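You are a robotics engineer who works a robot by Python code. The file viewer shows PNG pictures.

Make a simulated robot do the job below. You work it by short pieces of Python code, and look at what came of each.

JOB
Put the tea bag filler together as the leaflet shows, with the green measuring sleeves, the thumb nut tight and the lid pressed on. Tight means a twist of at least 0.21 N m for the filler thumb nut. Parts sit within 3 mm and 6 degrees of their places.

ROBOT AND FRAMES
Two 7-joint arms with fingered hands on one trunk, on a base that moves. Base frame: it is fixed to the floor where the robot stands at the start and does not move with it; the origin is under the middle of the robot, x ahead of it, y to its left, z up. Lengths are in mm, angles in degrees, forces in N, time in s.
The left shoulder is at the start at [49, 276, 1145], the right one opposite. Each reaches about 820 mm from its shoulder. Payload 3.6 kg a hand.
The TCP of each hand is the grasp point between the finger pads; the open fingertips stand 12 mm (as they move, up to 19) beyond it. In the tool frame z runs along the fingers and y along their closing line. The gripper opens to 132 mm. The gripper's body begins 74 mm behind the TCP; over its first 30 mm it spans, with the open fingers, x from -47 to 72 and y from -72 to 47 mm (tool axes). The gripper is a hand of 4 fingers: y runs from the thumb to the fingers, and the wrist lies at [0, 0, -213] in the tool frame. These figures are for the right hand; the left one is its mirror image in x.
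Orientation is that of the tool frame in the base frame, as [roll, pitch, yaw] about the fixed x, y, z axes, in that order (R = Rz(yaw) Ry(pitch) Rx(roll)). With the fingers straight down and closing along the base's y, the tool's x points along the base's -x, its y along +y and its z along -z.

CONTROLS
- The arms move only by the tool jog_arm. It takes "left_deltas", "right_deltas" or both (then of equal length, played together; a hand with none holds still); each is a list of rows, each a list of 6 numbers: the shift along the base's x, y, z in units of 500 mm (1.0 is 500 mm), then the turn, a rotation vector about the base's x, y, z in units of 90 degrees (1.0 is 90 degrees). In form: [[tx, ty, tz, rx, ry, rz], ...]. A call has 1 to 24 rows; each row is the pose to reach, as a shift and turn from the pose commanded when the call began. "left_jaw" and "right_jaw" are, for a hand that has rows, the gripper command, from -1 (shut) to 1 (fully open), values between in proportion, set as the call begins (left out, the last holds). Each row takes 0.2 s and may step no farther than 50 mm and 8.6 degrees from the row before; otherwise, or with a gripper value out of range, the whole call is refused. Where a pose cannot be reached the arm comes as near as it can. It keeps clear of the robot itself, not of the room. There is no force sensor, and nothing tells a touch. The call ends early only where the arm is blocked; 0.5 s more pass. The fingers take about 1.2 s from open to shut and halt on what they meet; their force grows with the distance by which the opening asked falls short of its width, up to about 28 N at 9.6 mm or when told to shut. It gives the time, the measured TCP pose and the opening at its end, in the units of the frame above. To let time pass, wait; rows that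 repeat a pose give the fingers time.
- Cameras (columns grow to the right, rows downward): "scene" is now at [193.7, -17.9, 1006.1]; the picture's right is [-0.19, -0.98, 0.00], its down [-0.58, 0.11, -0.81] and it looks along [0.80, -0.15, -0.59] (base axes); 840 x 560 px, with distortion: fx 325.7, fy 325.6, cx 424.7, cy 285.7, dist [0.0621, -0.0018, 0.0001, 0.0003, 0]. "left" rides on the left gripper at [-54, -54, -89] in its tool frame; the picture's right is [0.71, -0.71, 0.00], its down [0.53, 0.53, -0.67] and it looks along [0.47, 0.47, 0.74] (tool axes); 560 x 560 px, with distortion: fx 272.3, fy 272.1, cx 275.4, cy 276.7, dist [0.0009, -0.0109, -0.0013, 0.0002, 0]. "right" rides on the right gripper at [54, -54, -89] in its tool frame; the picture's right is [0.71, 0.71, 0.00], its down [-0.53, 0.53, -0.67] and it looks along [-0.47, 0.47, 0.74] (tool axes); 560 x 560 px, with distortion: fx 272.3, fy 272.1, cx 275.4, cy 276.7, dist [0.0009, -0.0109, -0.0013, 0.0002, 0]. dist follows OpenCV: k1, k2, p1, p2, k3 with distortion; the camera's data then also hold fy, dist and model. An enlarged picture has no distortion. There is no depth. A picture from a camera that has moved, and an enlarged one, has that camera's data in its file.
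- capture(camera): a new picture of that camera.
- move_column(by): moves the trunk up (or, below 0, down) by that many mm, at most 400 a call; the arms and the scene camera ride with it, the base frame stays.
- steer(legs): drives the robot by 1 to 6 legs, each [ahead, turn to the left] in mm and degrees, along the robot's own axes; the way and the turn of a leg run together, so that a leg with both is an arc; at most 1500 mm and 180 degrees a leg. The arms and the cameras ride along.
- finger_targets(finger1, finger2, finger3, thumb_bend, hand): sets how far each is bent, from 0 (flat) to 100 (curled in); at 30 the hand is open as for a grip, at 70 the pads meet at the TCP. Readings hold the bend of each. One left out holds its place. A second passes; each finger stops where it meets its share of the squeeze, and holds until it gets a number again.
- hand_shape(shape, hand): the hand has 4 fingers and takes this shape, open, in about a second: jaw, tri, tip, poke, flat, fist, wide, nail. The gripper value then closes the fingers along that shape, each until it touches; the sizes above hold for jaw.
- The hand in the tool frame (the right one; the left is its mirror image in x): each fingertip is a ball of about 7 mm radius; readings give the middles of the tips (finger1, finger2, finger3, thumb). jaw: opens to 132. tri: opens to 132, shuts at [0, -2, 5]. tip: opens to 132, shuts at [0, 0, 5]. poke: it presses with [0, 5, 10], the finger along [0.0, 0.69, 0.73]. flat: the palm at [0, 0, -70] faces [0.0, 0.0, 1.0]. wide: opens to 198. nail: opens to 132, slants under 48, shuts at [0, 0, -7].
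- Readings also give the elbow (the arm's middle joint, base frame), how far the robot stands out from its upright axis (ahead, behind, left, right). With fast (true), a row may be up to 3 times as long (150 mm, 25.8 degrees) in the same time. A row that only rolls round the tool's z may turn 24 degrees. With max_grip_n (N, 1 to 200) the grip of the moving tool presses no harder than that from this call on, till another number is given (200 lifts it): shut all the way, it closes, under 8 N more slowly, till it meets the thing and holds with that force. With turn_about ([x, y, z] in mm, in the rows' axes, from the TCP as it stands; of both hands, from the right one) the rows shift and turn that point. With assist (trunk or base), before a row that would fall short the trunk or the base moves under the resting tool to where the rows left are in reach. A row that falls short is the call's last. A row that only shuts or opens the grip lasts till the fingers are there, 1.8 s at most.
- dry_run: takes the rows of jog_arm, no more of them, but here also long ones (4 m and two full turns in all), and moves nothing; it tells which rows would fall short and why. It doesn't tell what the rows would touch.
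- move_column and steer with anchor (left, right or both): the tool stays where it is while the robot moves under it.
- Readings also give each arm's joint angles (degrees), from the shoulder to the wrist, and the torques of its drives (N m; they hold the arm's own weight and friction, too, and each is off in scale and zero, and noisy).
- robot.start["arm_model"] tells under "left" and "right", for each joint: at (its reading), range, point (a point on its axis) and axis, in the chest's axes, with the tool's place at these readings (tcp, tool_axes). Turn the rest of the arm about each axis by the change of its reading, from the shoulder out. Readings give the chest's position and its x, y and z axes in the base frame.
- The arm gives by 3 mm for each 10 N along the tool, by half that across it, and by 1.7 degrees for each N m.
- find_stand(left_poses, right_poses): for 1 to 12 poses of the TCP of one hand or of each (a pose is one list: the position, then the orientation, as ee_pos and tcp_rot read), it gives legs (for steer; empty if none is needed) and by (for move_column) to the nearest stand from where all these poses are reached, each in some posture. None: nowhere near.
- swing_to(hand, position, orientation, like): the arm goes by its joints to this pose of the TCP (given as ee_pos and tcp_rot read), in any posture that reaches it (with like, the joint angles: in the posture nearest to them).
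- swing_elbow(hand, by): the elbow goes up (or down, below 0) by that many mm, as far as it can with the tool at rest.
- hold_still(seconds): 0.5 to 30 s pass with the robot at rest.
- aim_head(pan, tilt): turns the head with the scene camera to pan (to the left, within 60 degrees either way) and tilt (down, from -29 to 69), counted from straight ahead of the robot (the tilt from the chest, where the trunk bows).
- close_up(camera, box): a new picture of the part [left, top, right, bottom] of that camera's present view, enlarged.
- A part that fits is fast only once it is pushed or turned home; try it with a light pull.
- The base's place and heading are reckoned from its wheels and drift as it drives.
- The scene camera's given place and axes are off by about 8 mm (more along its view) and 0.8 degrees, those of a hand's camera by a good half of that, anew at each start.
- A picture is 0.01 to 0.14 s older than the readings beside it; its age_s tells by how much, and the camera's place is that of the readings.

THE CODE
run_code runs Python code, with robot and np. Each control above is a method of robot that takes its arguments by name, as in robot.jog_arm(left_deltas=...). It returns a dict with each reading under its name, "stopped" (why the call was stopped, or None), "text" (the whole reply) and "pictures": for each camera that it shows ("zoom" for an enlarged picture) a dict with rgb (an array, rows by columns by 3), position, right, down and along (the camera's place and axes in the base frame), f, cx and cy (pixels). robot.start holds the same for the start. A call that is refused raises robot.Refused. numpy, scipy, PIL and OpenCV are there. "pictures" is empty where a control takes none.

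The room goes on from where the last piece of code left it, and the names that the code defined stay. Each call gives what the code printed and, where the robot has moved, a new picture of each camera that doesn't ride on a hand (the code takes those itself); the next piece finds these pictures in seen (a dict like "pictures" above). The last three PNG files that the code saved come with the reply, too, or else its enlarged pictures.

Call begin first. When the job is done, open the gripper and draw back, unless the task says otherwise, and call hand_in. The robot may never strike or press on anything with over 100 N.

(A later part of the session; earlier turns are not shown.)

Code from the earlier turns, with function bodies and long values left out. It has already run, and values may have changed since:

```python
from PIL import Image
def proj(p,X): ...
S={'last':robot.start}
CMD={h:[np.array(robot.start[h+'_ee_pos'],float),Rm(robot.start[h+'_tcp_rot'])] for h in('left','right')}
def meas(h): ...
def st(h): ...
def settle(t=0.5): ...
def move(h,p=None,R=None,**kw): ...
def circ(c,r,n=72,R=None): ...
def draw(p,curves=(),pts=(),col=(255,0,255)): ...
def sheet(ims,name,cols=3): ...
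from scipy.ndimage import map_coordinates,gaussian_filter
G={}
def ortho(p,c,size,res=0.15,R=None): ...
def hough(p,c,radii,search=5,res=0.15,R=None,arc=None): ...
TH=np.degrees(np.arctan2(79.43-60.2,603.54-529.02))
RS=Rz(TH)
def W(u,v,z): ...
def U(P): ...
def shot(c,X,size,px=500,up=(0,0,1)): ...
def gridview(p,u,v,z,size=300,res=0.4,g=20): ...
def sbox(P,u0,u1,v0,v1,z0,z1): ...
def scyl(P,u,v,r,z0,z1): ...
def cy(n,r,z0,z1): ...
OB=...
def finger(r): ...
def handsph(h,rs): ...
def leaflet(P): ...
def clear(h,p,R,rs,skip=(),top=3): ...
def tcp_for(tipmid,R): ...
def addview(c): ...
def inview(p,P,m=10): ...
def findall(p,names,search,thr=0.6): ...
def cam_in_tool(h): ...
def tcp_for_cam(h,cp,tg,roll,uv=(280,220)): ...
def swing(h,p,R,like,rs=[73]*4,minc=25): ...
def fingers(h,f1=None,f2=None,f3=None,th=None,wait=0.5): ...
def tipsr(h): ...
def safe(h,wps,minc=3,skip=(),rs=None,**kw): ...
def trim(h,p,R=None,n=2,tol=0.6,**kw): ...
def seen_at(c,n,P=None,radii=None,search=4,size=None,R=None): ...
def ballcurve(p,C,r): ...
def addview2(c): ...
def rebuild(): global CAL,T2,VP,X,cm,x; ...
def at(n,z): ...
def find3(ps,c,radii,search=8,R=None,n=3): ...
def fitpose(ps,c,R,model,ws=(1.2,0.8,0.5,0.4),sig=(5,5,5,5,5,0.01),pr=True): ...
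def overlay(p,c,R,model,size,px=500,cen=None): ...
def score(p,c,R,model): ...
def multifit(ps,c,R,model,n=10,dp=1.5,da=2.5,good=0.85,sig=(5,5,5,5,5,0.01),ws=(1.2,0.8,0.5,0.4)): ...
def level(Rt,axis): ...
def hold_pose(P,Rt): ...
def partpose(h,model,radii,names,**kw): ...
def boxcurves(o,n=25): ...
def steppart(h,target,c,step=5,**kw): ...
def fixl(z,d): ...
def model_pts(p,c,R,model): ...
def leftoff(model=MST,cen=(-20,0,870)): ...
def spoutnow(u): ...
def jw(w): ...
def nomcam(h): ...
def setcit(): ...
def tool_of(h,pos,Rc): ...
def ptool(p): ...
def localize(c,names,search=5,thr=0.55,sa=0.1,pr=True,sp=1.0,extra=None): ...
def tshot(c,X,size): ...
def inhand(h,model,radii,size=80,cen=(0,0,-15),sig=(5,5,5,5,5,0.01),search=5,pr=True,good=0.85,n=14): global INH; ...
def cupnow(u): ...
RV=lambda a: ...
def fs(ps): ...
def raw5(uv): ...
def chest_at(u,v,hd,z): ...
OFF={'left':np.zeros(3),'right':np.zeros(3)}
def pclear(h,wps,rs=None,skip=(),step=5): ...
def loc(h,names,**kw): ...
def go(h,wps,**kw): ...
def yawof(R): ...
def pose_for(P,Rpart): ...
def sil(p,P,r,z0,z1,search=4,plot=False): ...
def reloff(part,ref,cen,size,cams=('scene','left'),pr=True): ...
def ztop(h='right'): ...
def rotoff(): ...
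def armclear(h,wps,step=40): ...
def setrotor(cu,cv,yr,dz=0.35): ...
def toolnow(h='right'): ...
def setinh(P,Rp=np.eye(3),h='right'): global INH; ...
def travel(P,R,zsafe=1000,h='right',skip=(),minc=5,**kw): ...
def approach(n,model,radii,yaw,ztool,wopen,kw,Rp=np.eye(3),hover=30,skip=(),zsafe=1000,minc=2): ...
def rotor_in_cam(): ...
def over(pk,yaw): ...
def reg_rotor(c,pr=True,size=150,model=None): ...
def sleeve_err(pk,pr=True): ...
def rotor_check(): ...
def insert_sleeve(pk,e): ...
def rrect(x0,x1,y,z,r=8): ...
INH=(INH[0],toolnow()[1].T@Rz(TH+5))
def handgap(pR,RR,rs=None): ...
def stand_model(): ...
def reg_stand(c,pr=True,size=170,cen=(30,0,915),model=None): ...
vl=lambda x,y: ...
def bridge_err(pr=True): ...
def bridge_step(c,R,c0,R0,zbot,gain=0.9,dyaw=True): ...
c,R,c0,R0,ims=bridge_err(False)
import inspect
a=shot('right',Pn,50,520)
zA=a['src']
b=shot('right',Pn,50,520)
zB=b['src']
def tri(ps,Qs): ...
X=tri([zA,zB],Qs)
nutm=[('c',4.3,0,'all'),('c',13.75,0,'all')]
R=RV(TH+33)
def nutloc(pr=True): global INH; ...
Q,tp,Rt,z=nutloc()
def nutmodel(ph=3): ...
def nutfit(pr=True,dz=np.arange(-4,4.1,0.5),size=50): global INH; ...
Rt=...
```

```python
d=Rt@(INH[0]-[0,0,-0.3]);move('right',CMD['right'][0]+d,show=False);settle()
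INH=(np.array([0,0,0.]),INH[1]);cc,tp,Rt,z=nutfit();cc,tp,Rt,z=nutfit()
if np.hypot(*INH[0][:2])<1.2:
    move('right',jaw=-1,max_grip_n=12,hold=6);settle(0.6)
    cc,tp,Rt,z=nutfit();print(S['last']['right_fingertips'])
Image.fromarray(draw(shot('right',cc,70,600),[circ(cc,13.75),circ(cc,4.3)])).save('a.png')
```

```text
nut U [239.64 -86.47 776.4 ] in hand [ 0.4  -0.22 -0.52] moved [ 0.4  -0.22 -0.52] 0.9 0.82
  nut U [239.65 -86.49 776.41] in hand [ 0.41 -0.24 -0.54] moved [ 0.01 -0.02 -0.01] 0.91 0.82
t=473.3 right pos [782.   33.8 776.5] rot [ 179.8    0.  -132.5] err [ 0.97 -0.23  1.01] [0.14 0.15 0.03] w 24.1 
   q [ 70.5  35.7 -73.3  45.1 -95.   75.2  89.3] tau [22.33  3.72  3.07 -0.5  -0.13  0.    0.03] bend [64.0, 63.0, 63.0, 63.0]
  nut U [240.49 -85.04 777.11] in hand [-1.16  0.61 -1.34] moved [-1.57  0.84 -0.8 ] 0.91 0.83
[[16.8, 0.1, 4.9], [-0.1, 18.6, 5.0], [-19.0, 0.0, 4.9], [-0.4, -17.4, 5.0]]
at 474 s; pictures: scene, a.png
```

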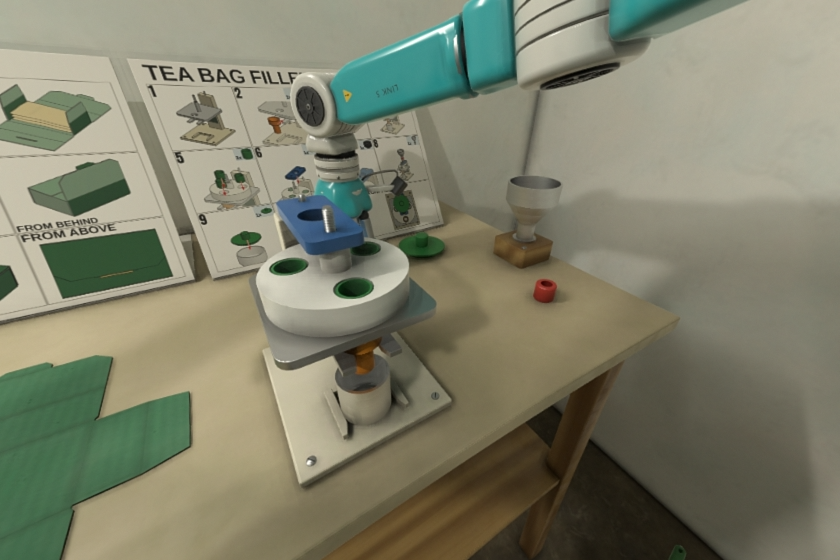

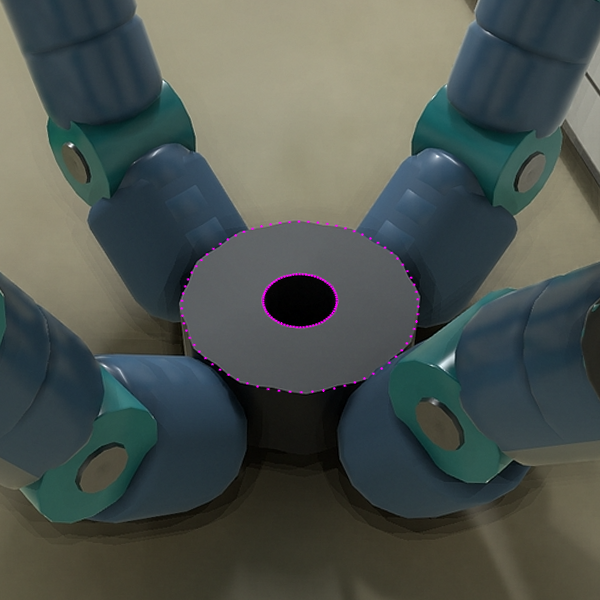

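```python
OB.pop('nut',None)
move('right',CMD['right'][0]+[0,0,25],step=8,show=False);settle()
im=inhand('right',nutm,[4.3,13.75],size=50,cen=(0,0,0),good=0.8)
print('part axis in tool',INH[1][:,2])
Image.fromarray(im).save('a.png')
# left hand back
pl,Rl=CMD['left'];print(U(pl))
tg=W(0,0,945)
for cp in [W(20,340,965),W(10,350,975)]:
    pL,RL=tcp_for_cam('left',cp,tg,200);print(U(pL),pclear('left',[(pL,RL)],None,()))
```

```text
U [240.22 -85.95 802.02] tilt(u,v) [0.01 0.72] in hand [-0.59  0.16 -2.03] moved [ 0.58 -0.45 -0.69] turned 0.55 score 0.81
part axis in tool [-0.    0.01 -1.  ]
[  6.01 180.6  959.5 ]
[  6.96 220.78 974.4 ] [(131.6, 'rotor', 'f2'), (132.9, 'table', 'f1'), (136.8, 'deck', 'f2'), (145.0, 'bridge', 'f3')]
[  0.56 230.23 981.18] [(131.7, 'rotor', 'f2'), (133.3, 'table', 'f1'), (136.9, 'deck', 'f2'), (145.1, 'bridge', 'f3')]
at 476 s; pictures: scene, a.png
```

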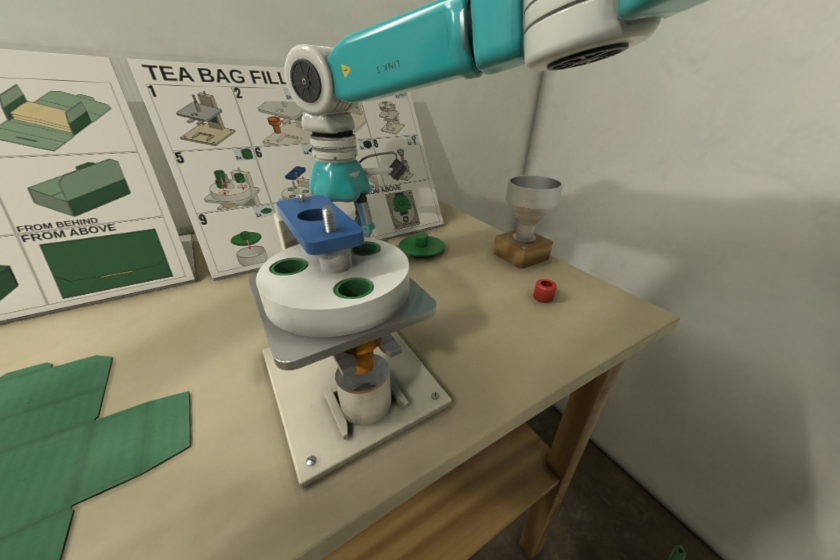

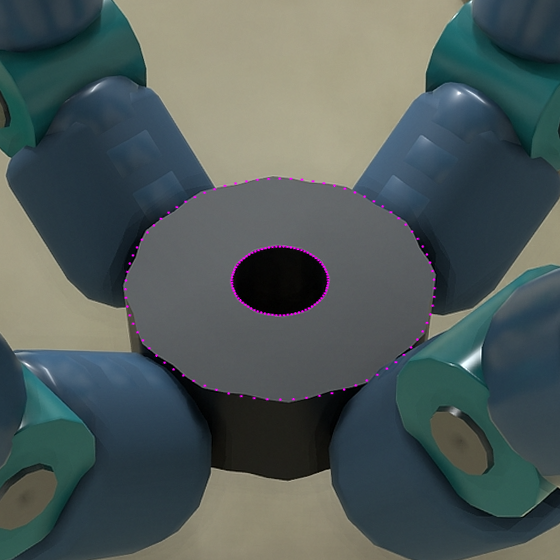

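```python
pL,RL=tcp_for_cam('left',W(15,345,948),W(0,0,942),200)
safe('left',[(pL,RL)],minc=20)
INH=(np.array([-1.1,0.6,-1.4]),INH[1])
print([ (a,handgap(W(0,0,945),RV(TH+a))) for a in range(0,360,30)])
OFF['right']=np.zeros(3)
travel(W(0,0,990),RV(TH+33),zsafe=1000,step=30);settle()
im=inhand('right',nutm,[4.3,13.75],size=50,cen=(0,0,0),good=0.8,sig=(5,5,.3,5,5,.01))
```

```text
clear [(131.0, 'rotor', 'f2'), (131.4, 'table', 'f1'), (135.9, 'deck', 'f2'), (144.6, 'bridge', 'f3')]
t=476.6 left pos [474.4 277.6 962. ] rot [146.6 -54.4 -29. ] err [-0.61 -1.08  0.77] [ 0.21 -0.11 -0.15] w 131.8 
   q [ 61.4  56.8 -62.3 109.4 -59.5  39.1  60.7] tau [12.76  5.18  5.43  1.66  0.32 -0.31 -0.07] bend [30.0, 30.0, 30.0, 30.0]
[(0, 136.4), (30, 142.2), (60, 138.9), (90, 136.3), (120, 142.2), (150, 139.3), (180, 104.4), (210, 75.6), (240, 91.6), (270, 121.0), (300, 142.2), (330, 139.0)]
clear [(33.0, 'spindle', 'f1'), (33.1, 'table', 'f1'), (39.8, 'leaflet', 'f3'), (49.2, 'bridge', 'f1')]
t=480.5 right pos [528.1  58.3 990.4] rot [ 179.8    0.  -132.5] err [ 0.28 -0.52  1.5 ] [0.14 0.15 0.03] w 24.4 
   q [ 87.2  57.  -66.5 119.3 -80.3  92.6 148. ] tau [16.3   2.71  4.57 -1.58 -0.06 -0.03 -0.01] bend [64.0, 63.0, 63.0, 62.0]
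  U [ -0.4    0.54 992.69] tilt(u,v) [-0.34  0.1 ] in hand [-0.45  0.22 -1.74] moved [ 0.65 -0.38 -0.34] turned 0.61 score 0.82
at 481 s; pictures: scene, 2560_zoom.png
```

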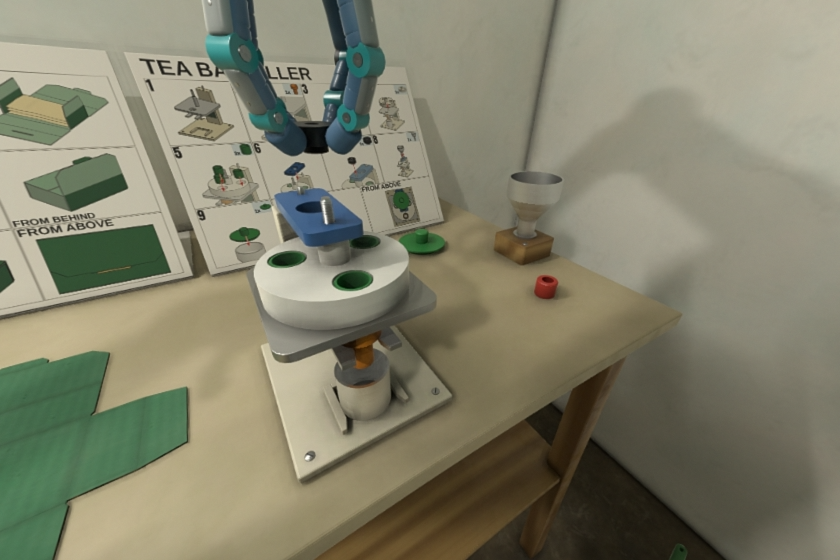

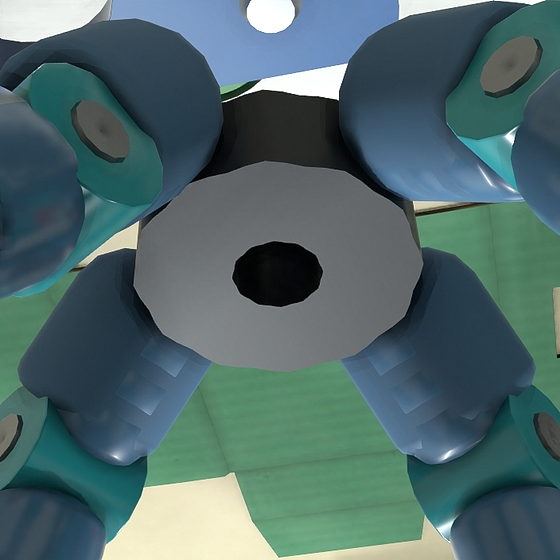

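```python
P=CMD['right'][0].copy()
safe('right',[(P,RV(TH+a)) for a in(120,210,300)],minc=5,ang=8);settle()
move('right',P+[0,0,-20],step=10);settle()
im=inhand('right',nutm,[4.3,13.75],size=50,cen=(0,0,0),good=0.8,sig=(5,5,.3,5,5,.01))
ims=[shot(c,W(0,0,950),70,520) for c in('scene','left','right')]
sheet(ims,'a.png',3)
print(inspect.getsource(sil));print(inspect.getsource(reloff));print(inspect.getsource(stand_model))
```

```text
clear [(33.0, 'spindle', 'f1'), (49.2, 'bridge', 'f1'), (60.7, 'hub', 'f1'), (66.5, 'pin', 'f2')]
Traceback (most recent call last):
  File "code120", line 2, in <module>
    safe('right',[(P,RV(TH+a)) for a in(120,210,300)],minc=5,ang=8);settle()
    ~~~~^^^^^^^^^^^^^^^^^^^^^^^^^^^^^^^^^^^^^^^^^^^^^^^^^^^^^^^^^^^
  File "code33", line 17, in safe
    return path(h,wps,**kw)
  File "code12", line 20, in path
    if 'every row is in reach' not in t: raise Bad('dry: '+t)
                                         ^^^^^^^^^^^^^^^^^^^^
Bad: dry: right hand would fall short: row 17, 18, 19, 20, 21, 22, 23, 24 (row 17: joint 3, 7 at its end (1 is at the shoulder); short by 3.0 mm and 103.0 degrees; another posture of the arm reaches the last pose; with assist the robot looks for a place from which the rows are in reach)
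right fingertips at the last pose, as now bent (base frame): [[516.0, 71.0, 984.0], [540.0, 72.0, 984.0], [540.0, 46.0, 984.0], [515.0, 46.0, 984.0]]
at 481 s; pictures: scene
```

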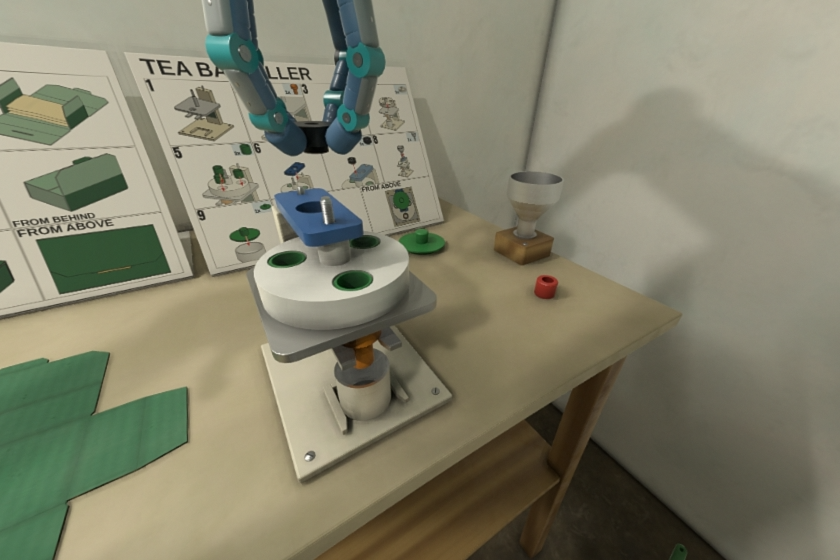

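```python
P=CMD['right'][0].copy()
for a in(120,210,300): safe('right',[(P,RV(TH+a))],minc=5,ang=8)
move('right',P+[0,0,-20],step=10);settle()
im=inhand('right',nutm,[4.3,13.75],size=50,cen=(0,0,0),good=0.8,sig=(5,5,.3,5,5,.01))
ims=[shot(c,W(0,0,950),70,520) for c in('scene','left','right')]
sheet(ims,'a.png',3)
```

```text
clear [(33.0, 'spindle', 'f1'), (49.2, 'bridge', 'f1'), (60.7, 'hub', 'f1'), (67.6, 'pin', 'th')]
t=483.7 right pos [526.1  58.3 989. ] rot [179.9  -0.1 -45.5] err [-1.72 -0.52  0.1 ] [-0.14  0.    0.03] w 23.9 
   q [ 83.4  55.3 -61.7 119.2 -81.9  96.4  61.7] tau [16.53  2.45  4.35 -1.47 -0.11 -0.01  0.06] bend [64.0, 63.0, 63.0, 63.0]
clear [(33.0, 'spindle', 'f1'), (49.2, 'bridge', 'f1'), (60.7, 'hub', 'f1'), (67.7, 'pin', 'f1')]
t=486.6 right pos [528.   57.3 988.5] rot [180.    0.1  44.6] err [ 0.18 -1.52 -0.4 ] [-0.07  0.07  0.13] w 23.9 
   q [ 81.7  54.5 -58.6 119.  -82.4  98.9 -28.3] tau [16.37  2.67  4.47 -1.28 -0.08 -0.07  0.07] bend [64.0, 63.0, 63.0, 63.0]
clear [(33.0, 'spindle', 'f1'), (49.2, 'bridge', 'f1'), (60.7, 'hub', 'f1'), (66.5, 'pin', 'f2')]
t=489.5 right pos [527.6  59.8 988.8] rot [-179.8   -0.1  134.6] err [-0.22  0.98 -0.1 ] [-0.07  0.21  0.13] w 24.3 
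   q [  80.4   53.8  -58.3  118.8  -83.5   99.1 -118.4] tau [16.46  3.12  4.56 -1.11 -0.02  0.01  0.  ] bend [64.0, 63.0, 63.0, 63.0]
t=490.4 right pos [529.7  58.1 970.1] rot [-179.9   -0.1  134.5] err [ 1.88 -0.72  1.2 ] [0.   0.14 0.03] w 24.3 
   q [  78.3   53.4  -59.6  119.2  -86.2   97.7 -118.5] tau [16.46  2.55  3.88 -1.26 -0.14 -0.14  0.09] bend [64.0, 63.0, 63.0, 63.0]
  U [  1.01   0.22 971.85] tilt(u,v) [0.48 0.07] in hand [-0.5   0.37 -1.65] moved [-0.06  0.15  0.09] turned 0.39 score 0.81
at 491 s; pictures: scene, a.png
```

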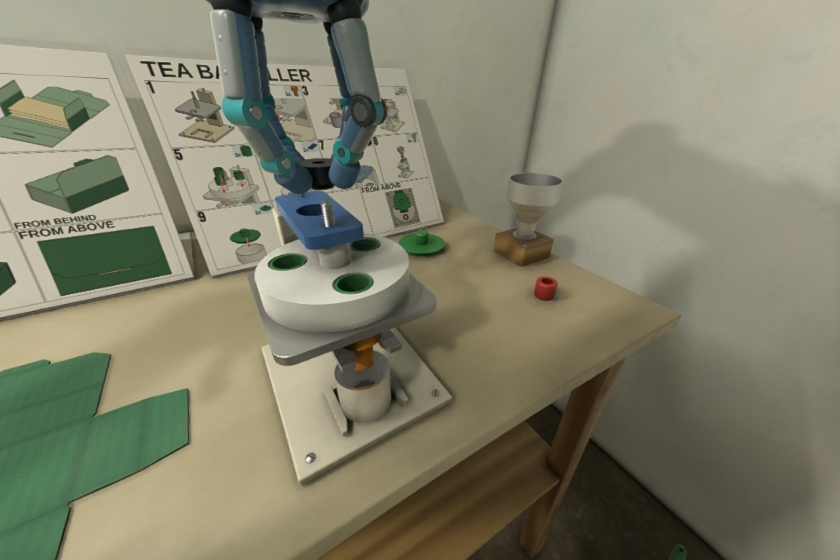

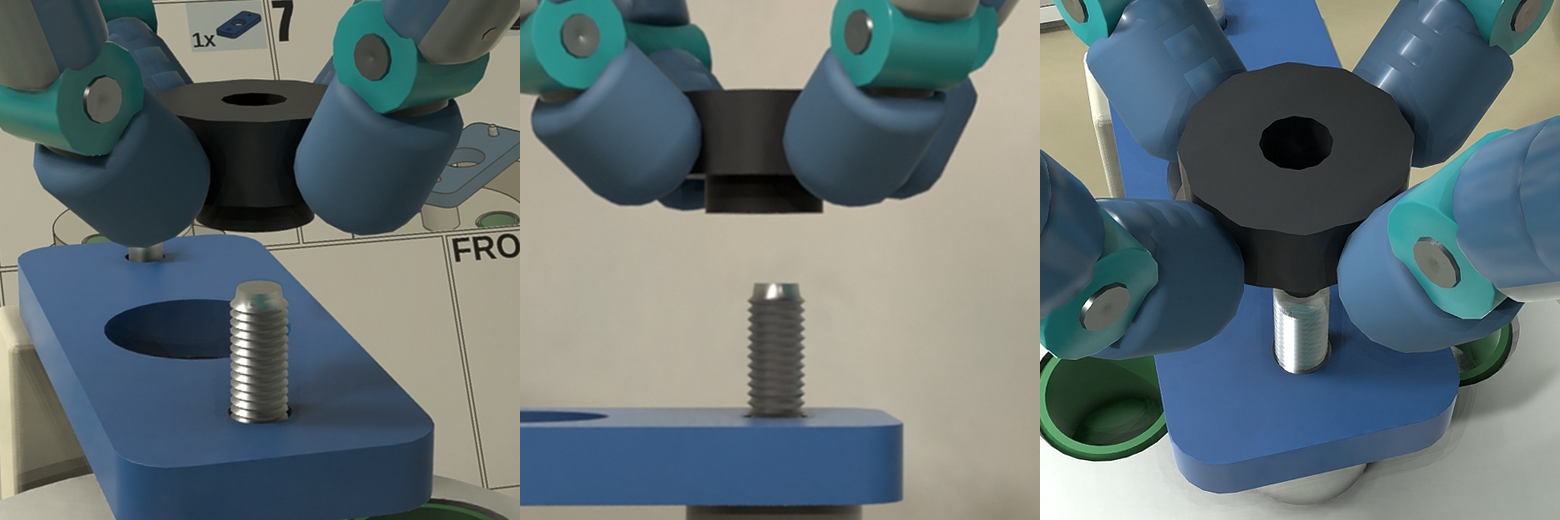

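```python
def nutoff(pr=True,cams=('scene','left','right'),spz=(931,942)):
    tp,Rt=toolnow();c=tp+Rt@INH[0];zt=U(c)[2];A=[];b=[];ims=[]
    for cam in cams:
        q=shot(cam,W(0,0,min(zt-15,950)),60,520);z=q['src'];ims.append(q)
        o2,s2,rt,d2=sil(z,W(0,0,0),3.75,*spz)
        if cam=='left':
            o1,s1,_,d1=sil(z,W(0,0,0),7.9,zt-15.5,zt-13.5)
        else:
            best=max((hough(z,c+[0,0,dz],[4.3],4) for dz in(0,)),key=lambda x:x[1]);Q,s1=best
            # lateral offset at the spindle's distance
            v=Q-z['position'];a=W(0,0,0)-z['position'];a[2]=0;d=np.linalg.norm(a);o1=(v@rt)*d/(v@(a/d));d1=0
        A.append(rt[:2]);b.append(o1-o2)
        if pr: print(f'   {cam}: nut {o1:.2f} ({s1:.2f},{d1}) spindle {o2:.2f} ({s2:.2f},{d2})')
    A=np.array(A);b=np.array(b);e=np.linalg.lstsq(A,b,rcond=None)[0]
    if pr: print('   offset (u,v)',(RS.T@np.r_[e,0])[:2],'res',A@e-b,'ztop',round(zt,1))
    return np.r_[e,0],ims
e,ims=nutoff()
move('right',CMD['right'][0]-e+[0,0,-6],step=6,show=False);settle()
e,ims=nutoff();sheet(ims,'a.png',3)
```

```text
scene: nut -0.78 (0.97,0) spindle 0.00 (0.98,0)
   left: nut -2.24 (0.98,0) spindle -0.52 (0.99,0)
   right: nut -0.41 (0.97,0) spindle 0.30 (0.97,0)
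   offset (u,v) [1.74 0.34] res [ 0.01 -0.   -0.01] ztop 971.9
   scene: nut 0.59 (0.97,0) spindle -0.38 (0.98,0)
   left: nut 0.88 (0.89,0) spindle -0.52 (0.99,0)
   right: nut 1.01 (0.97,0) spindle 2.82 (0.68,0.1)
   offset (u,v) [-1.43  0.78] res [-1.36  0.06  1.35] ztop 965.5
at 492 s; pictures: scene, a.png
```

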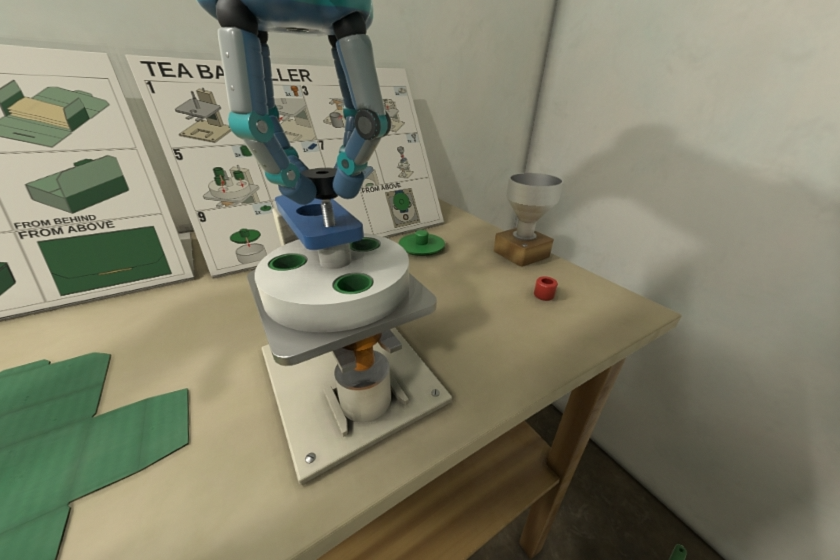

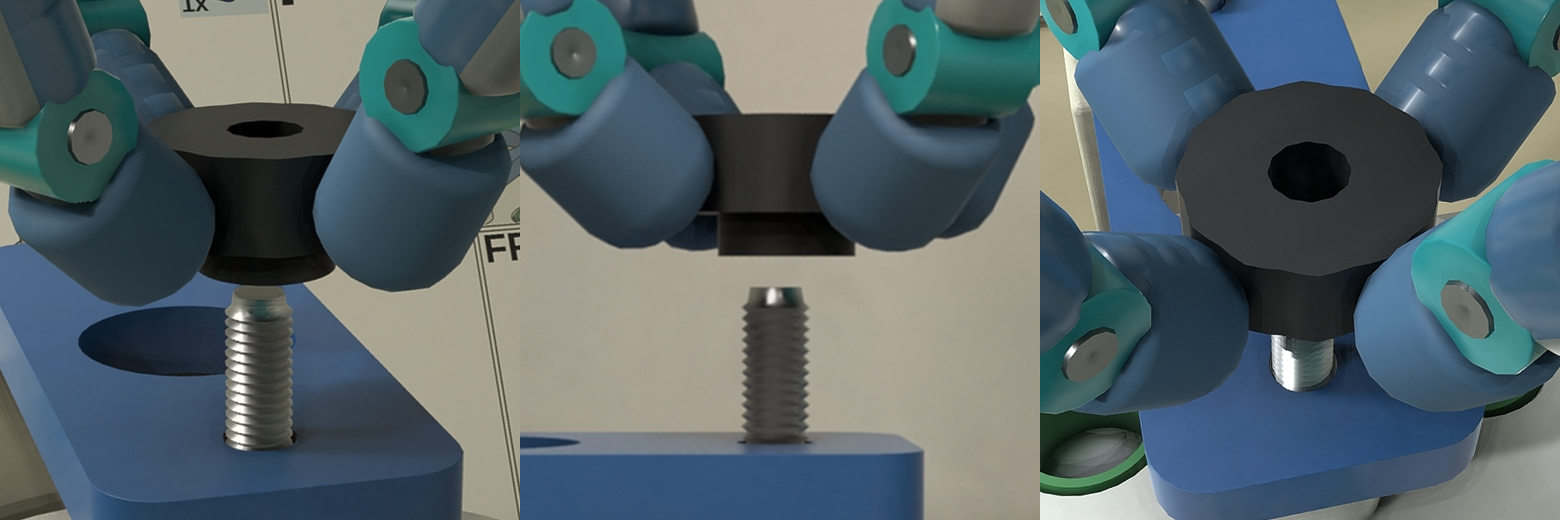

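```python
for i in range(5):
    e,ims=nutoff(cams=('scene','left'))
    if np.linalg.norm(e)<0.35: break
    move('right',CMD['right'][0]-0.6*e,step=6,show=False);settle()
st('right');print(U(CMD['right'][0]))
sheet(ims,'a.png',2)
```

```text
scene: nut 0.59 (0.97,0) spindle -0.38 (0.98,0)
   left: nut 0.88 (0.89,0) spindle -0.52 (0.99,0)
   offset (u,v) [-1.43 -0.63] res [0. 0.] ztop 965.5
   scene: nut 0.29 (0.97,0) spindle -0.02 (0.98,0)
   left: nut 0.00 (0.96,0) spindle -0.52 (0.99,0)
   offset (u,v) [-0.53 -0.18] res [-0. -0.] ztop 966.1
   scene: nut 0.26 (0.97,0) spindle -0.38 (0.98,0)
   left: nut -0.08 (0.96,0) spindle -0.52 (0.99,0)
   offset (u,v) [-0.47 -0.54] res [ 0. -0.] ztop 966.1
   scene: nut -0.19 (0.97,0) spindle -0.02 (0.98,0)
   left: nut -1.08 (0.85,0) spindle -0.52 (0.99,0)
   offset (u,v) [0.56 0.02] res [0. 0.] ztop 966.2
   scene: nut -0.14 (0.96,0) spindle -0.02 (0.98,0)
   left: nut -1.08 (0.85,0) spindle -0.52 (0.99,0)
   offset (u,v) [ 0.56 -0.03] res [-0. -0.] ztop 966.2
t=498.4 right pos [526.3  59.2 964.3] rot [-179.9   -0.2  134.5] err [-0.48  0.16  1.4 ] [0.07 0.21 0.03] w 24.6 
   q [  77.7   53.3  -60.   119.8  -87.    97.2 -118. ] tau [16.84  2.64  4.43 -0.84 -0.08 -0.04  0.05] bend [64.0, 63.0, 63.0, 63.0]
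[ -0.96   0.48 964.  ]
at 498 s; pictures: scene, a.png
```

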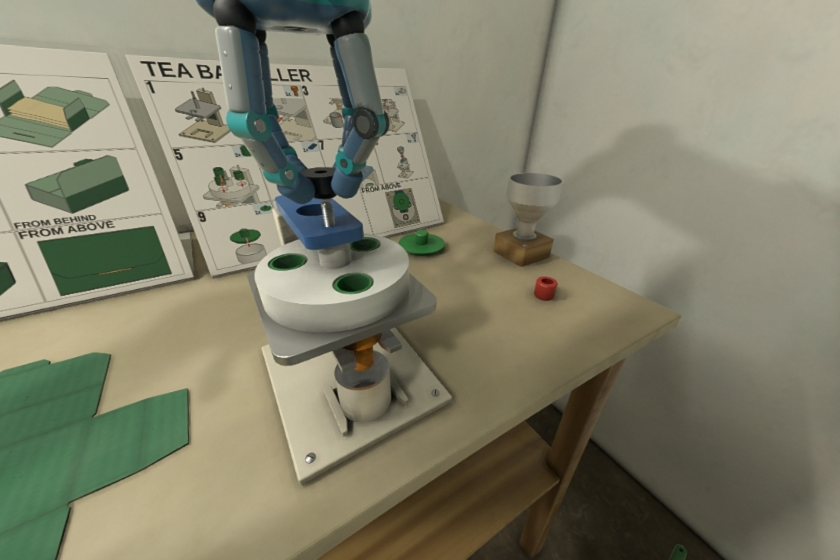

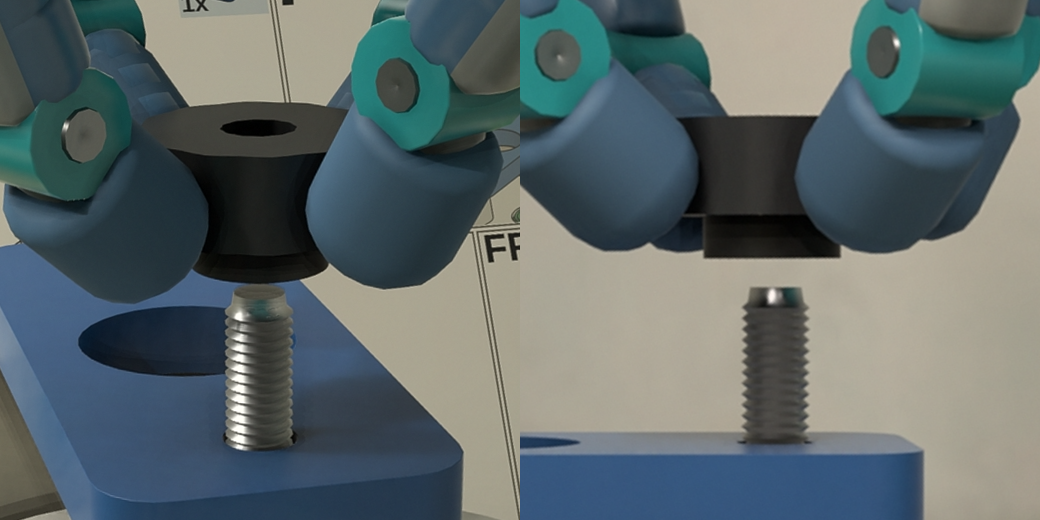

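```python
def zprof(z,u,v,z0,z1,w=0.8):
    zs=np.arange(z0,z1,0.04);bl=gaussian_filter(z['rgb'].astype(np.float32),(0.7,0.7,0));I=0
    for du in np.linspace(-w,w,7):
        q=proj(z,np.array([W(u+du,v,t) for t in (z0,z1)]));t=(zs-z0)/(z1-z0);px=q[0]+(q[1]-q[0])*t[:,None]
        I=I+np.stack([map_coordinates(bl[...,k],[px[:,1],px[:,0]],order=1,mode='nearest') for k in range(3)],-1)/7
    return zs,I
def nuth(pr=True):
    "nut top over the bridge top, from the left camera"
    q=shot('left',W(0,0,945),60,520);z=q['src']
    zs,I=zprof(z,12,0,922,936);blue=(I[:,2]-I[:,0]);  # bridge: far top edge
    k=np.where(blue>15)[0].max();zf=zs[k]
    zs,I=zprof(z,5.8,4,926,970,0.5);L=I.mean(1);dark=(L<75)&(np.abs(I[:,2]-I[:,0])<18)
    lab=np.where(dark&(zs>zf-1.5))[0];zb=zs[lab.min()] if len(lab) else np.nan
    cz=U(z['position']);zbr=cz[2]+(zf-cz[2])*(cz[1]+20)/cz[1]
    if pr: print(f'   bridge top {zbr:.2f} boss bottom {zb:.2f} gap {zb-zbr:.2f}  tcp {U(meas("right")[0])[2]:.1f} cmd {U(CMD["right"][0])[2]:.1f}')
    return zb-zbr,q
g,q=nuth()
move('right',CMD['right'][0]+[0,0,-2.5],step=3,show=False);settle();g,q=nuth()
e,ims=nutoff(cams=('scene','left'));sheet(ims,'a.png',2)
```

```text
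bridge top 927.39 boss bottom 951.20 gap 23.81  tcp 965.4 cmd 964.0
   bridge top 927.26 boss bottom 948.76 gap 21.50  tcp 962.8 cmd 961.5
   scene: nut -0.74 (0.97,0) spindle -0.38 (0.98,0)
   left: nut -0.76 (0.90,0) spindle -0.58 (0.99,0)
   offset (u,v) [0.19 0.32] res [ 0. -0.] ztop 963.5
at 500 s; pictures: scene, a.png
```

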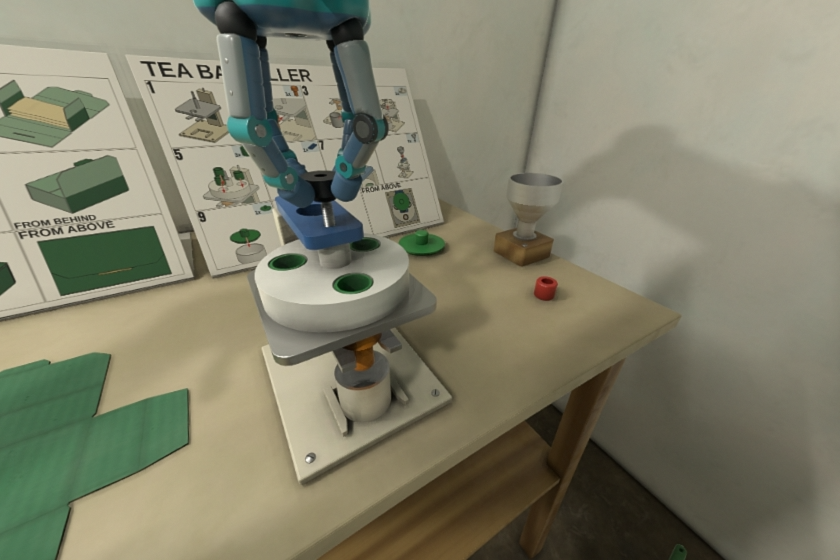

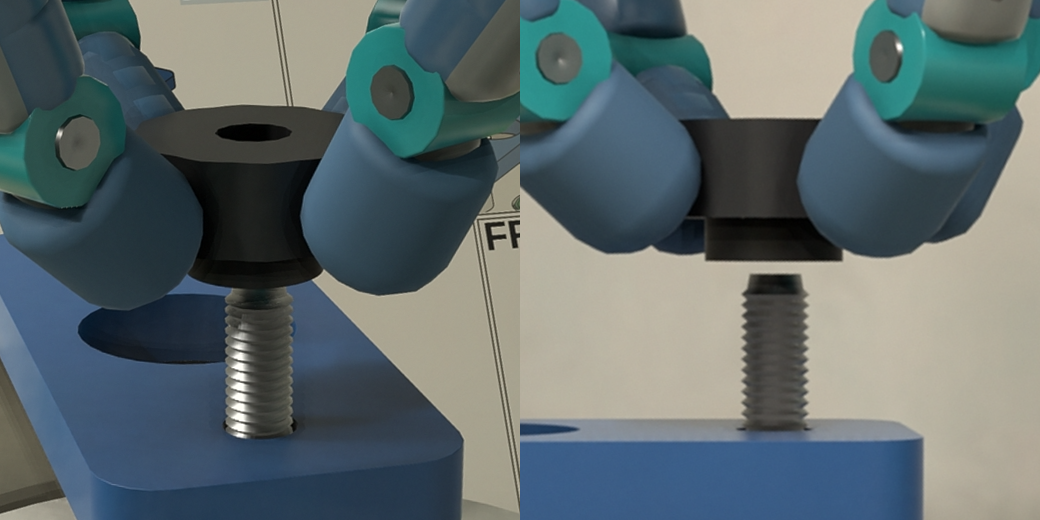

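```python
def nuth(pr=True):
    "boss bottom over the bridge top, from the left camera"
    q=shot('left',W(0,0,942),60,520);z=q['src']
    zs,I=zprof(z,8,20,923,929.5);g=np.gradient(gaussian_filter(I[:,0],4));zbr=zs[g.argmax()]
    zs,I=zprof(z,5.9,4,zbr-0.3,970,0.4);L=I.mean(1);dark=(L<70)&(np.abs(I[:,2]-I[:,0])<16)
    lab=np.where(dark)[0];zb=zs[lab.min()] if len(lab) else np.nan
    if pr: print(f'   bridge top {zbr:.2f} boss bottom {zb:.2f} gap {zb-zbr:.2f}  tcp {U(meas("right")[0])[2]:.1f} cmd {U(CMD["right"][0])[2]:.1f}')
    return zb-zbr,q
g0,q=nuth();qs=[q]
for i in range(3):
    move('right',CMD['right'][0]+[0,0,-2],step=2,show=False);settle();g,q=nuth();qs.append(q)
    cc,tp,Rt,z=nutfit()
    if g0-g<1.0: break
    g0=g
st('right')
sheet(qs[-2:]+[shot('right',cc,60,520)],'a.png',3)
```

```text
bridge top 928.84 boss bottom 948.66 gap 19.82  tcp 962.8 cmd 961.5
   bridge top 928.84 boss bottom 946.54 gap 17.70  tcp 960.8 cmd 959.5
  nut U [ -0.54   0.95 961.86] in hand [-0.47  0.5  -1.74] moved [ 0.03  0.13 -0.09] 0.86 0.82
   bridge top 928.84 boss bottom 944.70 gap 15.86  tcp 958.2 cmd 957.5
  nut U [  0.13   0.11 958.38] in hand [-0.16  0.14 -2.2 ] moved [ 0.31 -0.36 -0.46] 0.86 0.82
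   bridge top 928.84 boss bottom 943.14 gap 14.30  tcp 957.5 cmd 955.5
  nut U [ -0.91   0.19 959.2 ] in hand [-0.26  0.39 -2.  ] moved [-0.1   0.25  0.21] 0.85 0.83
t=503.2 right pos [527.5  59.  956.4] rot [-179.9   -0.2  134.5] err [ 0.72 -0.04  2.  ] [0.07 0.21 0.03] w 24.6 
   q [  76.9   53.1  -60.6  119.8  -88.1   96.6 -118.2] tau [17.04  2.58  4.39 -1.   -0.1  -0.03  0.03] bend [64.0, 63.0, 63.0, 63.0]
at 503 s; pictures: scene, a.png
```

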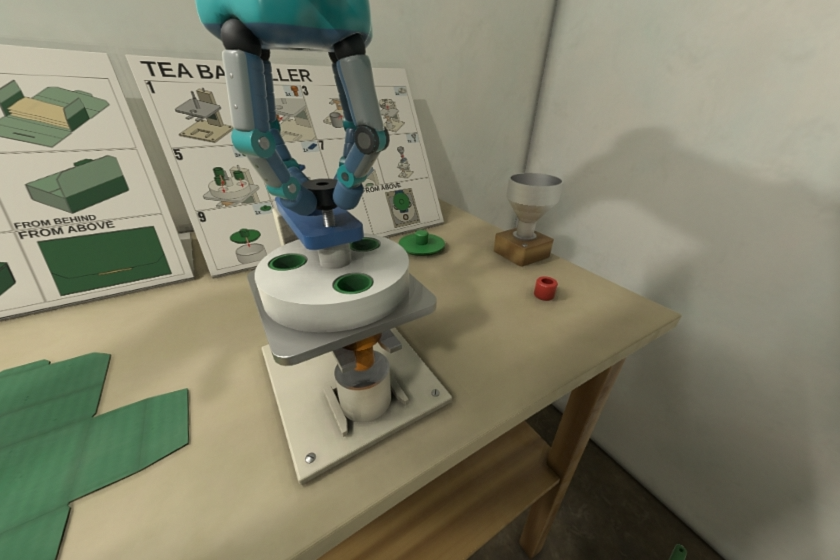

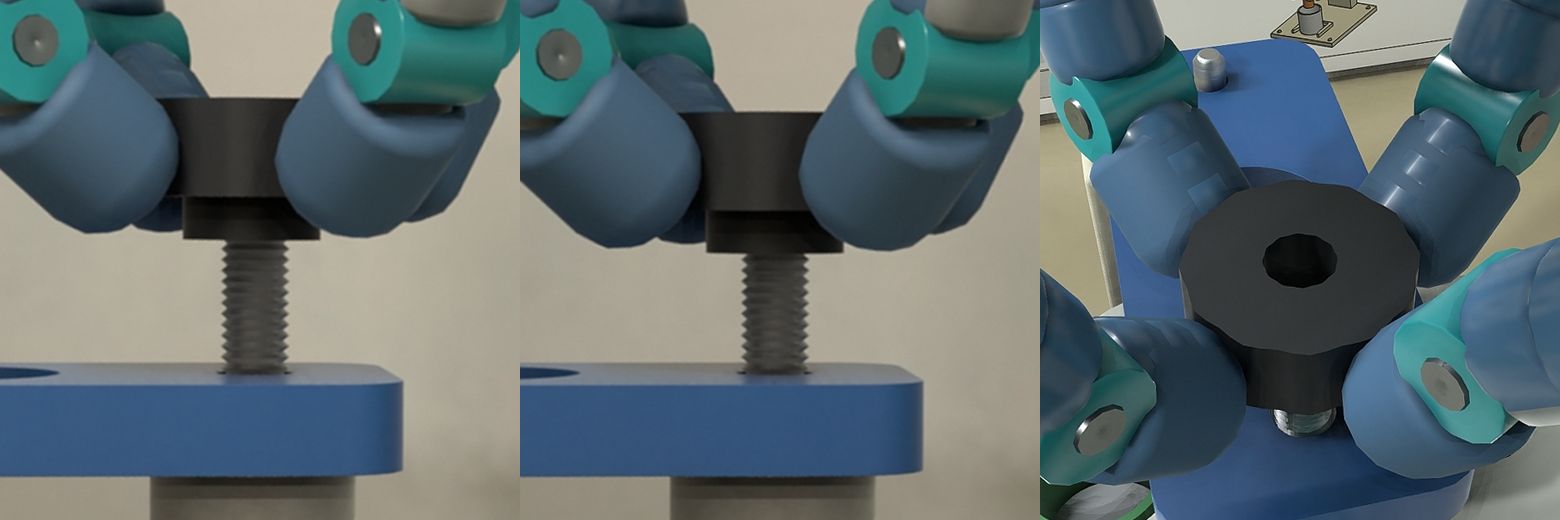

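```python
g0=g;qs=[q]
for i in range(8):
    move('right',CMD['right'][0]+[0,0,-1.5],step=2,show=False);settle();g,q=nuth();qs.append(q)
    cc,tp,Rt,z=nutfit();print('   tau',S['last']['right_joint torques'])
    if g0-g<0.7 or g<4: break
    g0=g
st('right')
sheet(qs[-2:]+[shot('right',cc,60,520)],'a.png',3)
```

```text
bridge top 928.84 boss bottom 941.02 gap 12.18  tcp 954.6 cmd 954.0
  nut U [  0.16   0.88 957.14] in hand [-0.36  0.56 -1.94] moved [-0.1   0.17  0.06] 0.85 0.82
   tau [16.75, 2.93, 4.52, -0.87, -0.1, -0.06, 0.0]
   bridge top 928.84 boss bottom 939.30 gap 10.46  tcp 953.5 cmd 952.5
  nut U [  1.13   1.28 955.54] in hand [-0.52  0.69 -1.52] moved [-0.17  0.13  0.42] 0.84 0.82
   tau [16.86, 2.77, 4.31, -0.98, -0.11, -0.09, 0.07]
   bridge top 928.84 boss bottom 937.78 gap 8.94  tcp 950.9 cmd 951.0
  nut U [ -0.02   0.34 952.  ] in hand [-0.5   0.67 -1.55] moved [ 0.03 -0.02 -0.03] 0.86 0.82
   tau [16.61, 2.53, 4.5, -0.79, -0.09, -0.07, 0.04]
   bridge top 928.80 boss bottom 935.74 gap 6.94  tcp 949.6 cmd 949.5
  nut U [  0.81   0.29 951.36] in hand [-0.15  0.33 -1.68] moved [ 0.34 -0.34 -0.13] 0.81 0.75
   tau [16.53, 3.26, 4.39, -0.54, -0.23, -0.05, -0.01]
   bridge top 928.80 boss bottom 935.10 gap 6.30  tcp 947.8 cmd 948.0
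  nut U [  0.13  -0.58 950.57] in hand [-0.39  0.53 -1.57] moved [-0.24  0.2   0.11] 0.81 0.81
   tau [16.36, 2.99, 4.31, -0.69, -0.06, -0.01, 0.03]
t=509.2 right pos [526.7  59.7 946.7] rot [-179.9   -0.2  134.5] err [-0.08  0.66 -0.2 ] [0.07 0.21 0.03] w 24.1 
   q [  76.1   52.9  -61.2  119.9  -89.2   96.1 -118.3] tau [16.36  2.99  4.31 -0.69 -0.06 -0.01  0.03] bend [64.0, 63.0, 63.0, 63.0]
at 509 s; pictures: scene, a.png
```

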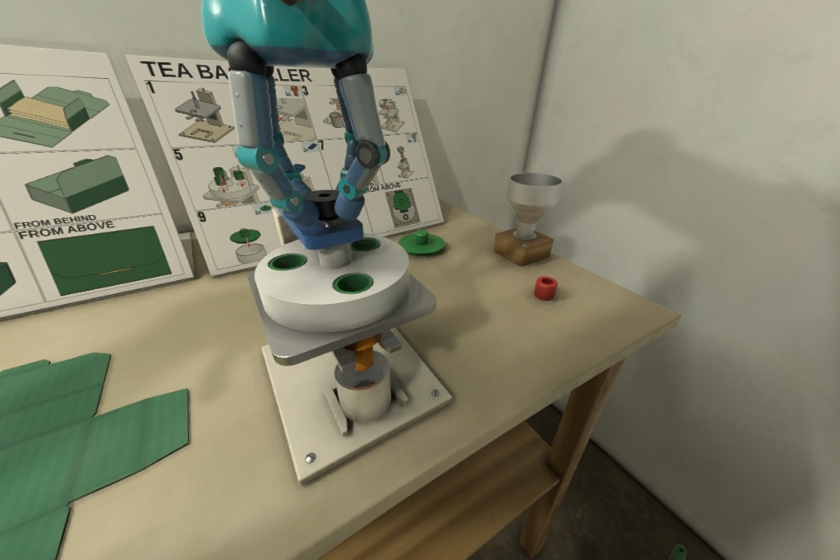

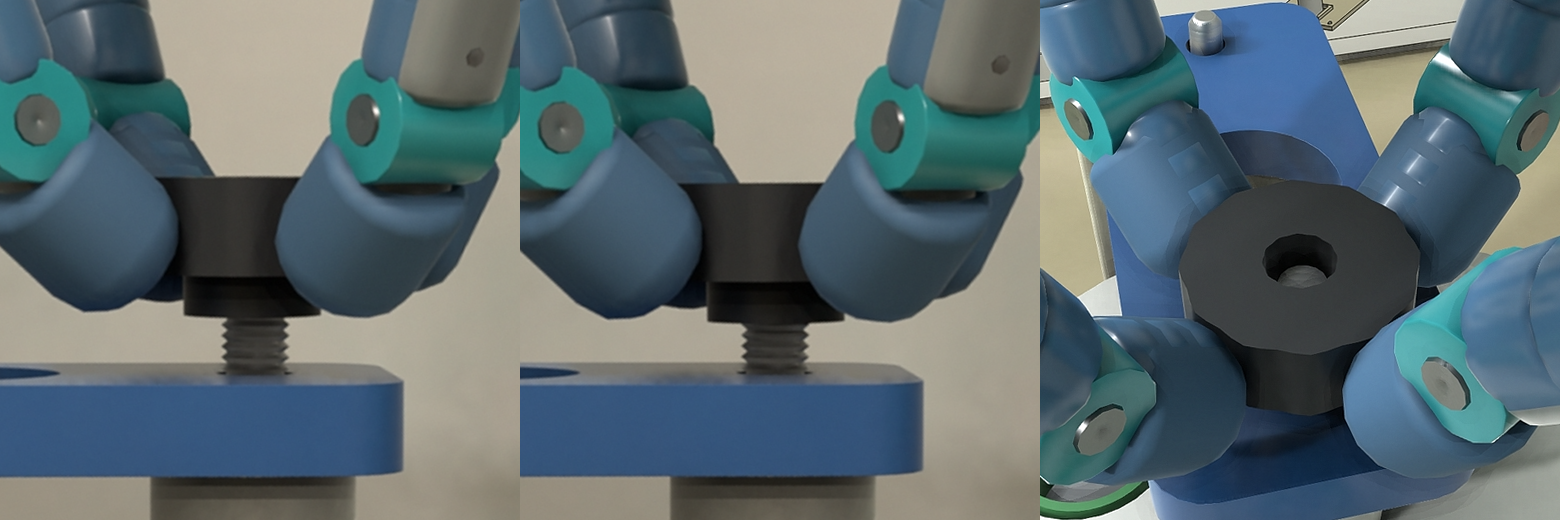

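```python
g0=g;qs=[q]
for i in range(3):
    move('right',CMD['right'][0]+[0,0,-1.3],step=2,show=False);settle();g,q=nuth();qs.append(q)
    cc,tp,Rt,z=nutfit();print('   tau',S['last']['right_joint torques'])
    if g0-g<0.6 or g<3: break
    g0=g
st('right');print(S['last']['right_fingertips'])
sheet(qs[-2:]+[shot('right',cc,60,520)],'a.png',3)
```

```text
bridge top 928.76 boss bottom 933.94 gap 5.18  tcp 947.5 cmd 946.7
  nut U [ -0.5   -0.33 949.73] in hand [-0.29 -0.01 -2.02] moved [ 0.11 -0.54 -0.45] 0.82 0.81
   tau [17.28, 3.03, 4.55, -1.51, -0.56, -0.2, 0.02]
   bridge top 928.72 boss bottom 933.94 gap 5.22  tcp 947.2 cmd 945.4
  nut U [ -0.43  -0.34 949.59] in hand [-0.38  0.34 -2.26] moved [-0.09  0.35 -0.23] 0.82 0.82
   tau [15.42, 2.75, 3.86, -0.61, -0.14, -0.12, -0.03]
t=511.7 right pos [527.6  58.3 946.1] rot [-179.9    0.   134.4] err [ 0.82 -0.74  1.8 ] [-0.07  0.07 -0.07] w 24.3 
   q [  75.9   52.9  -61.3  120.   -89.5   95.9 -118.3] tau [15.42  2.75  3.86 -0.61 -0.14 -0.12 -0.03] bend [64.0, 63.0, 63.0, 63.0]
[[17.9, 0.5, 5.2], [0.4, 17.9, 4.5], [-18.1, -0.8, 5.9], [0.7, -17.2, 4.2]]
at 512 s; pictures: scene, a.png
```

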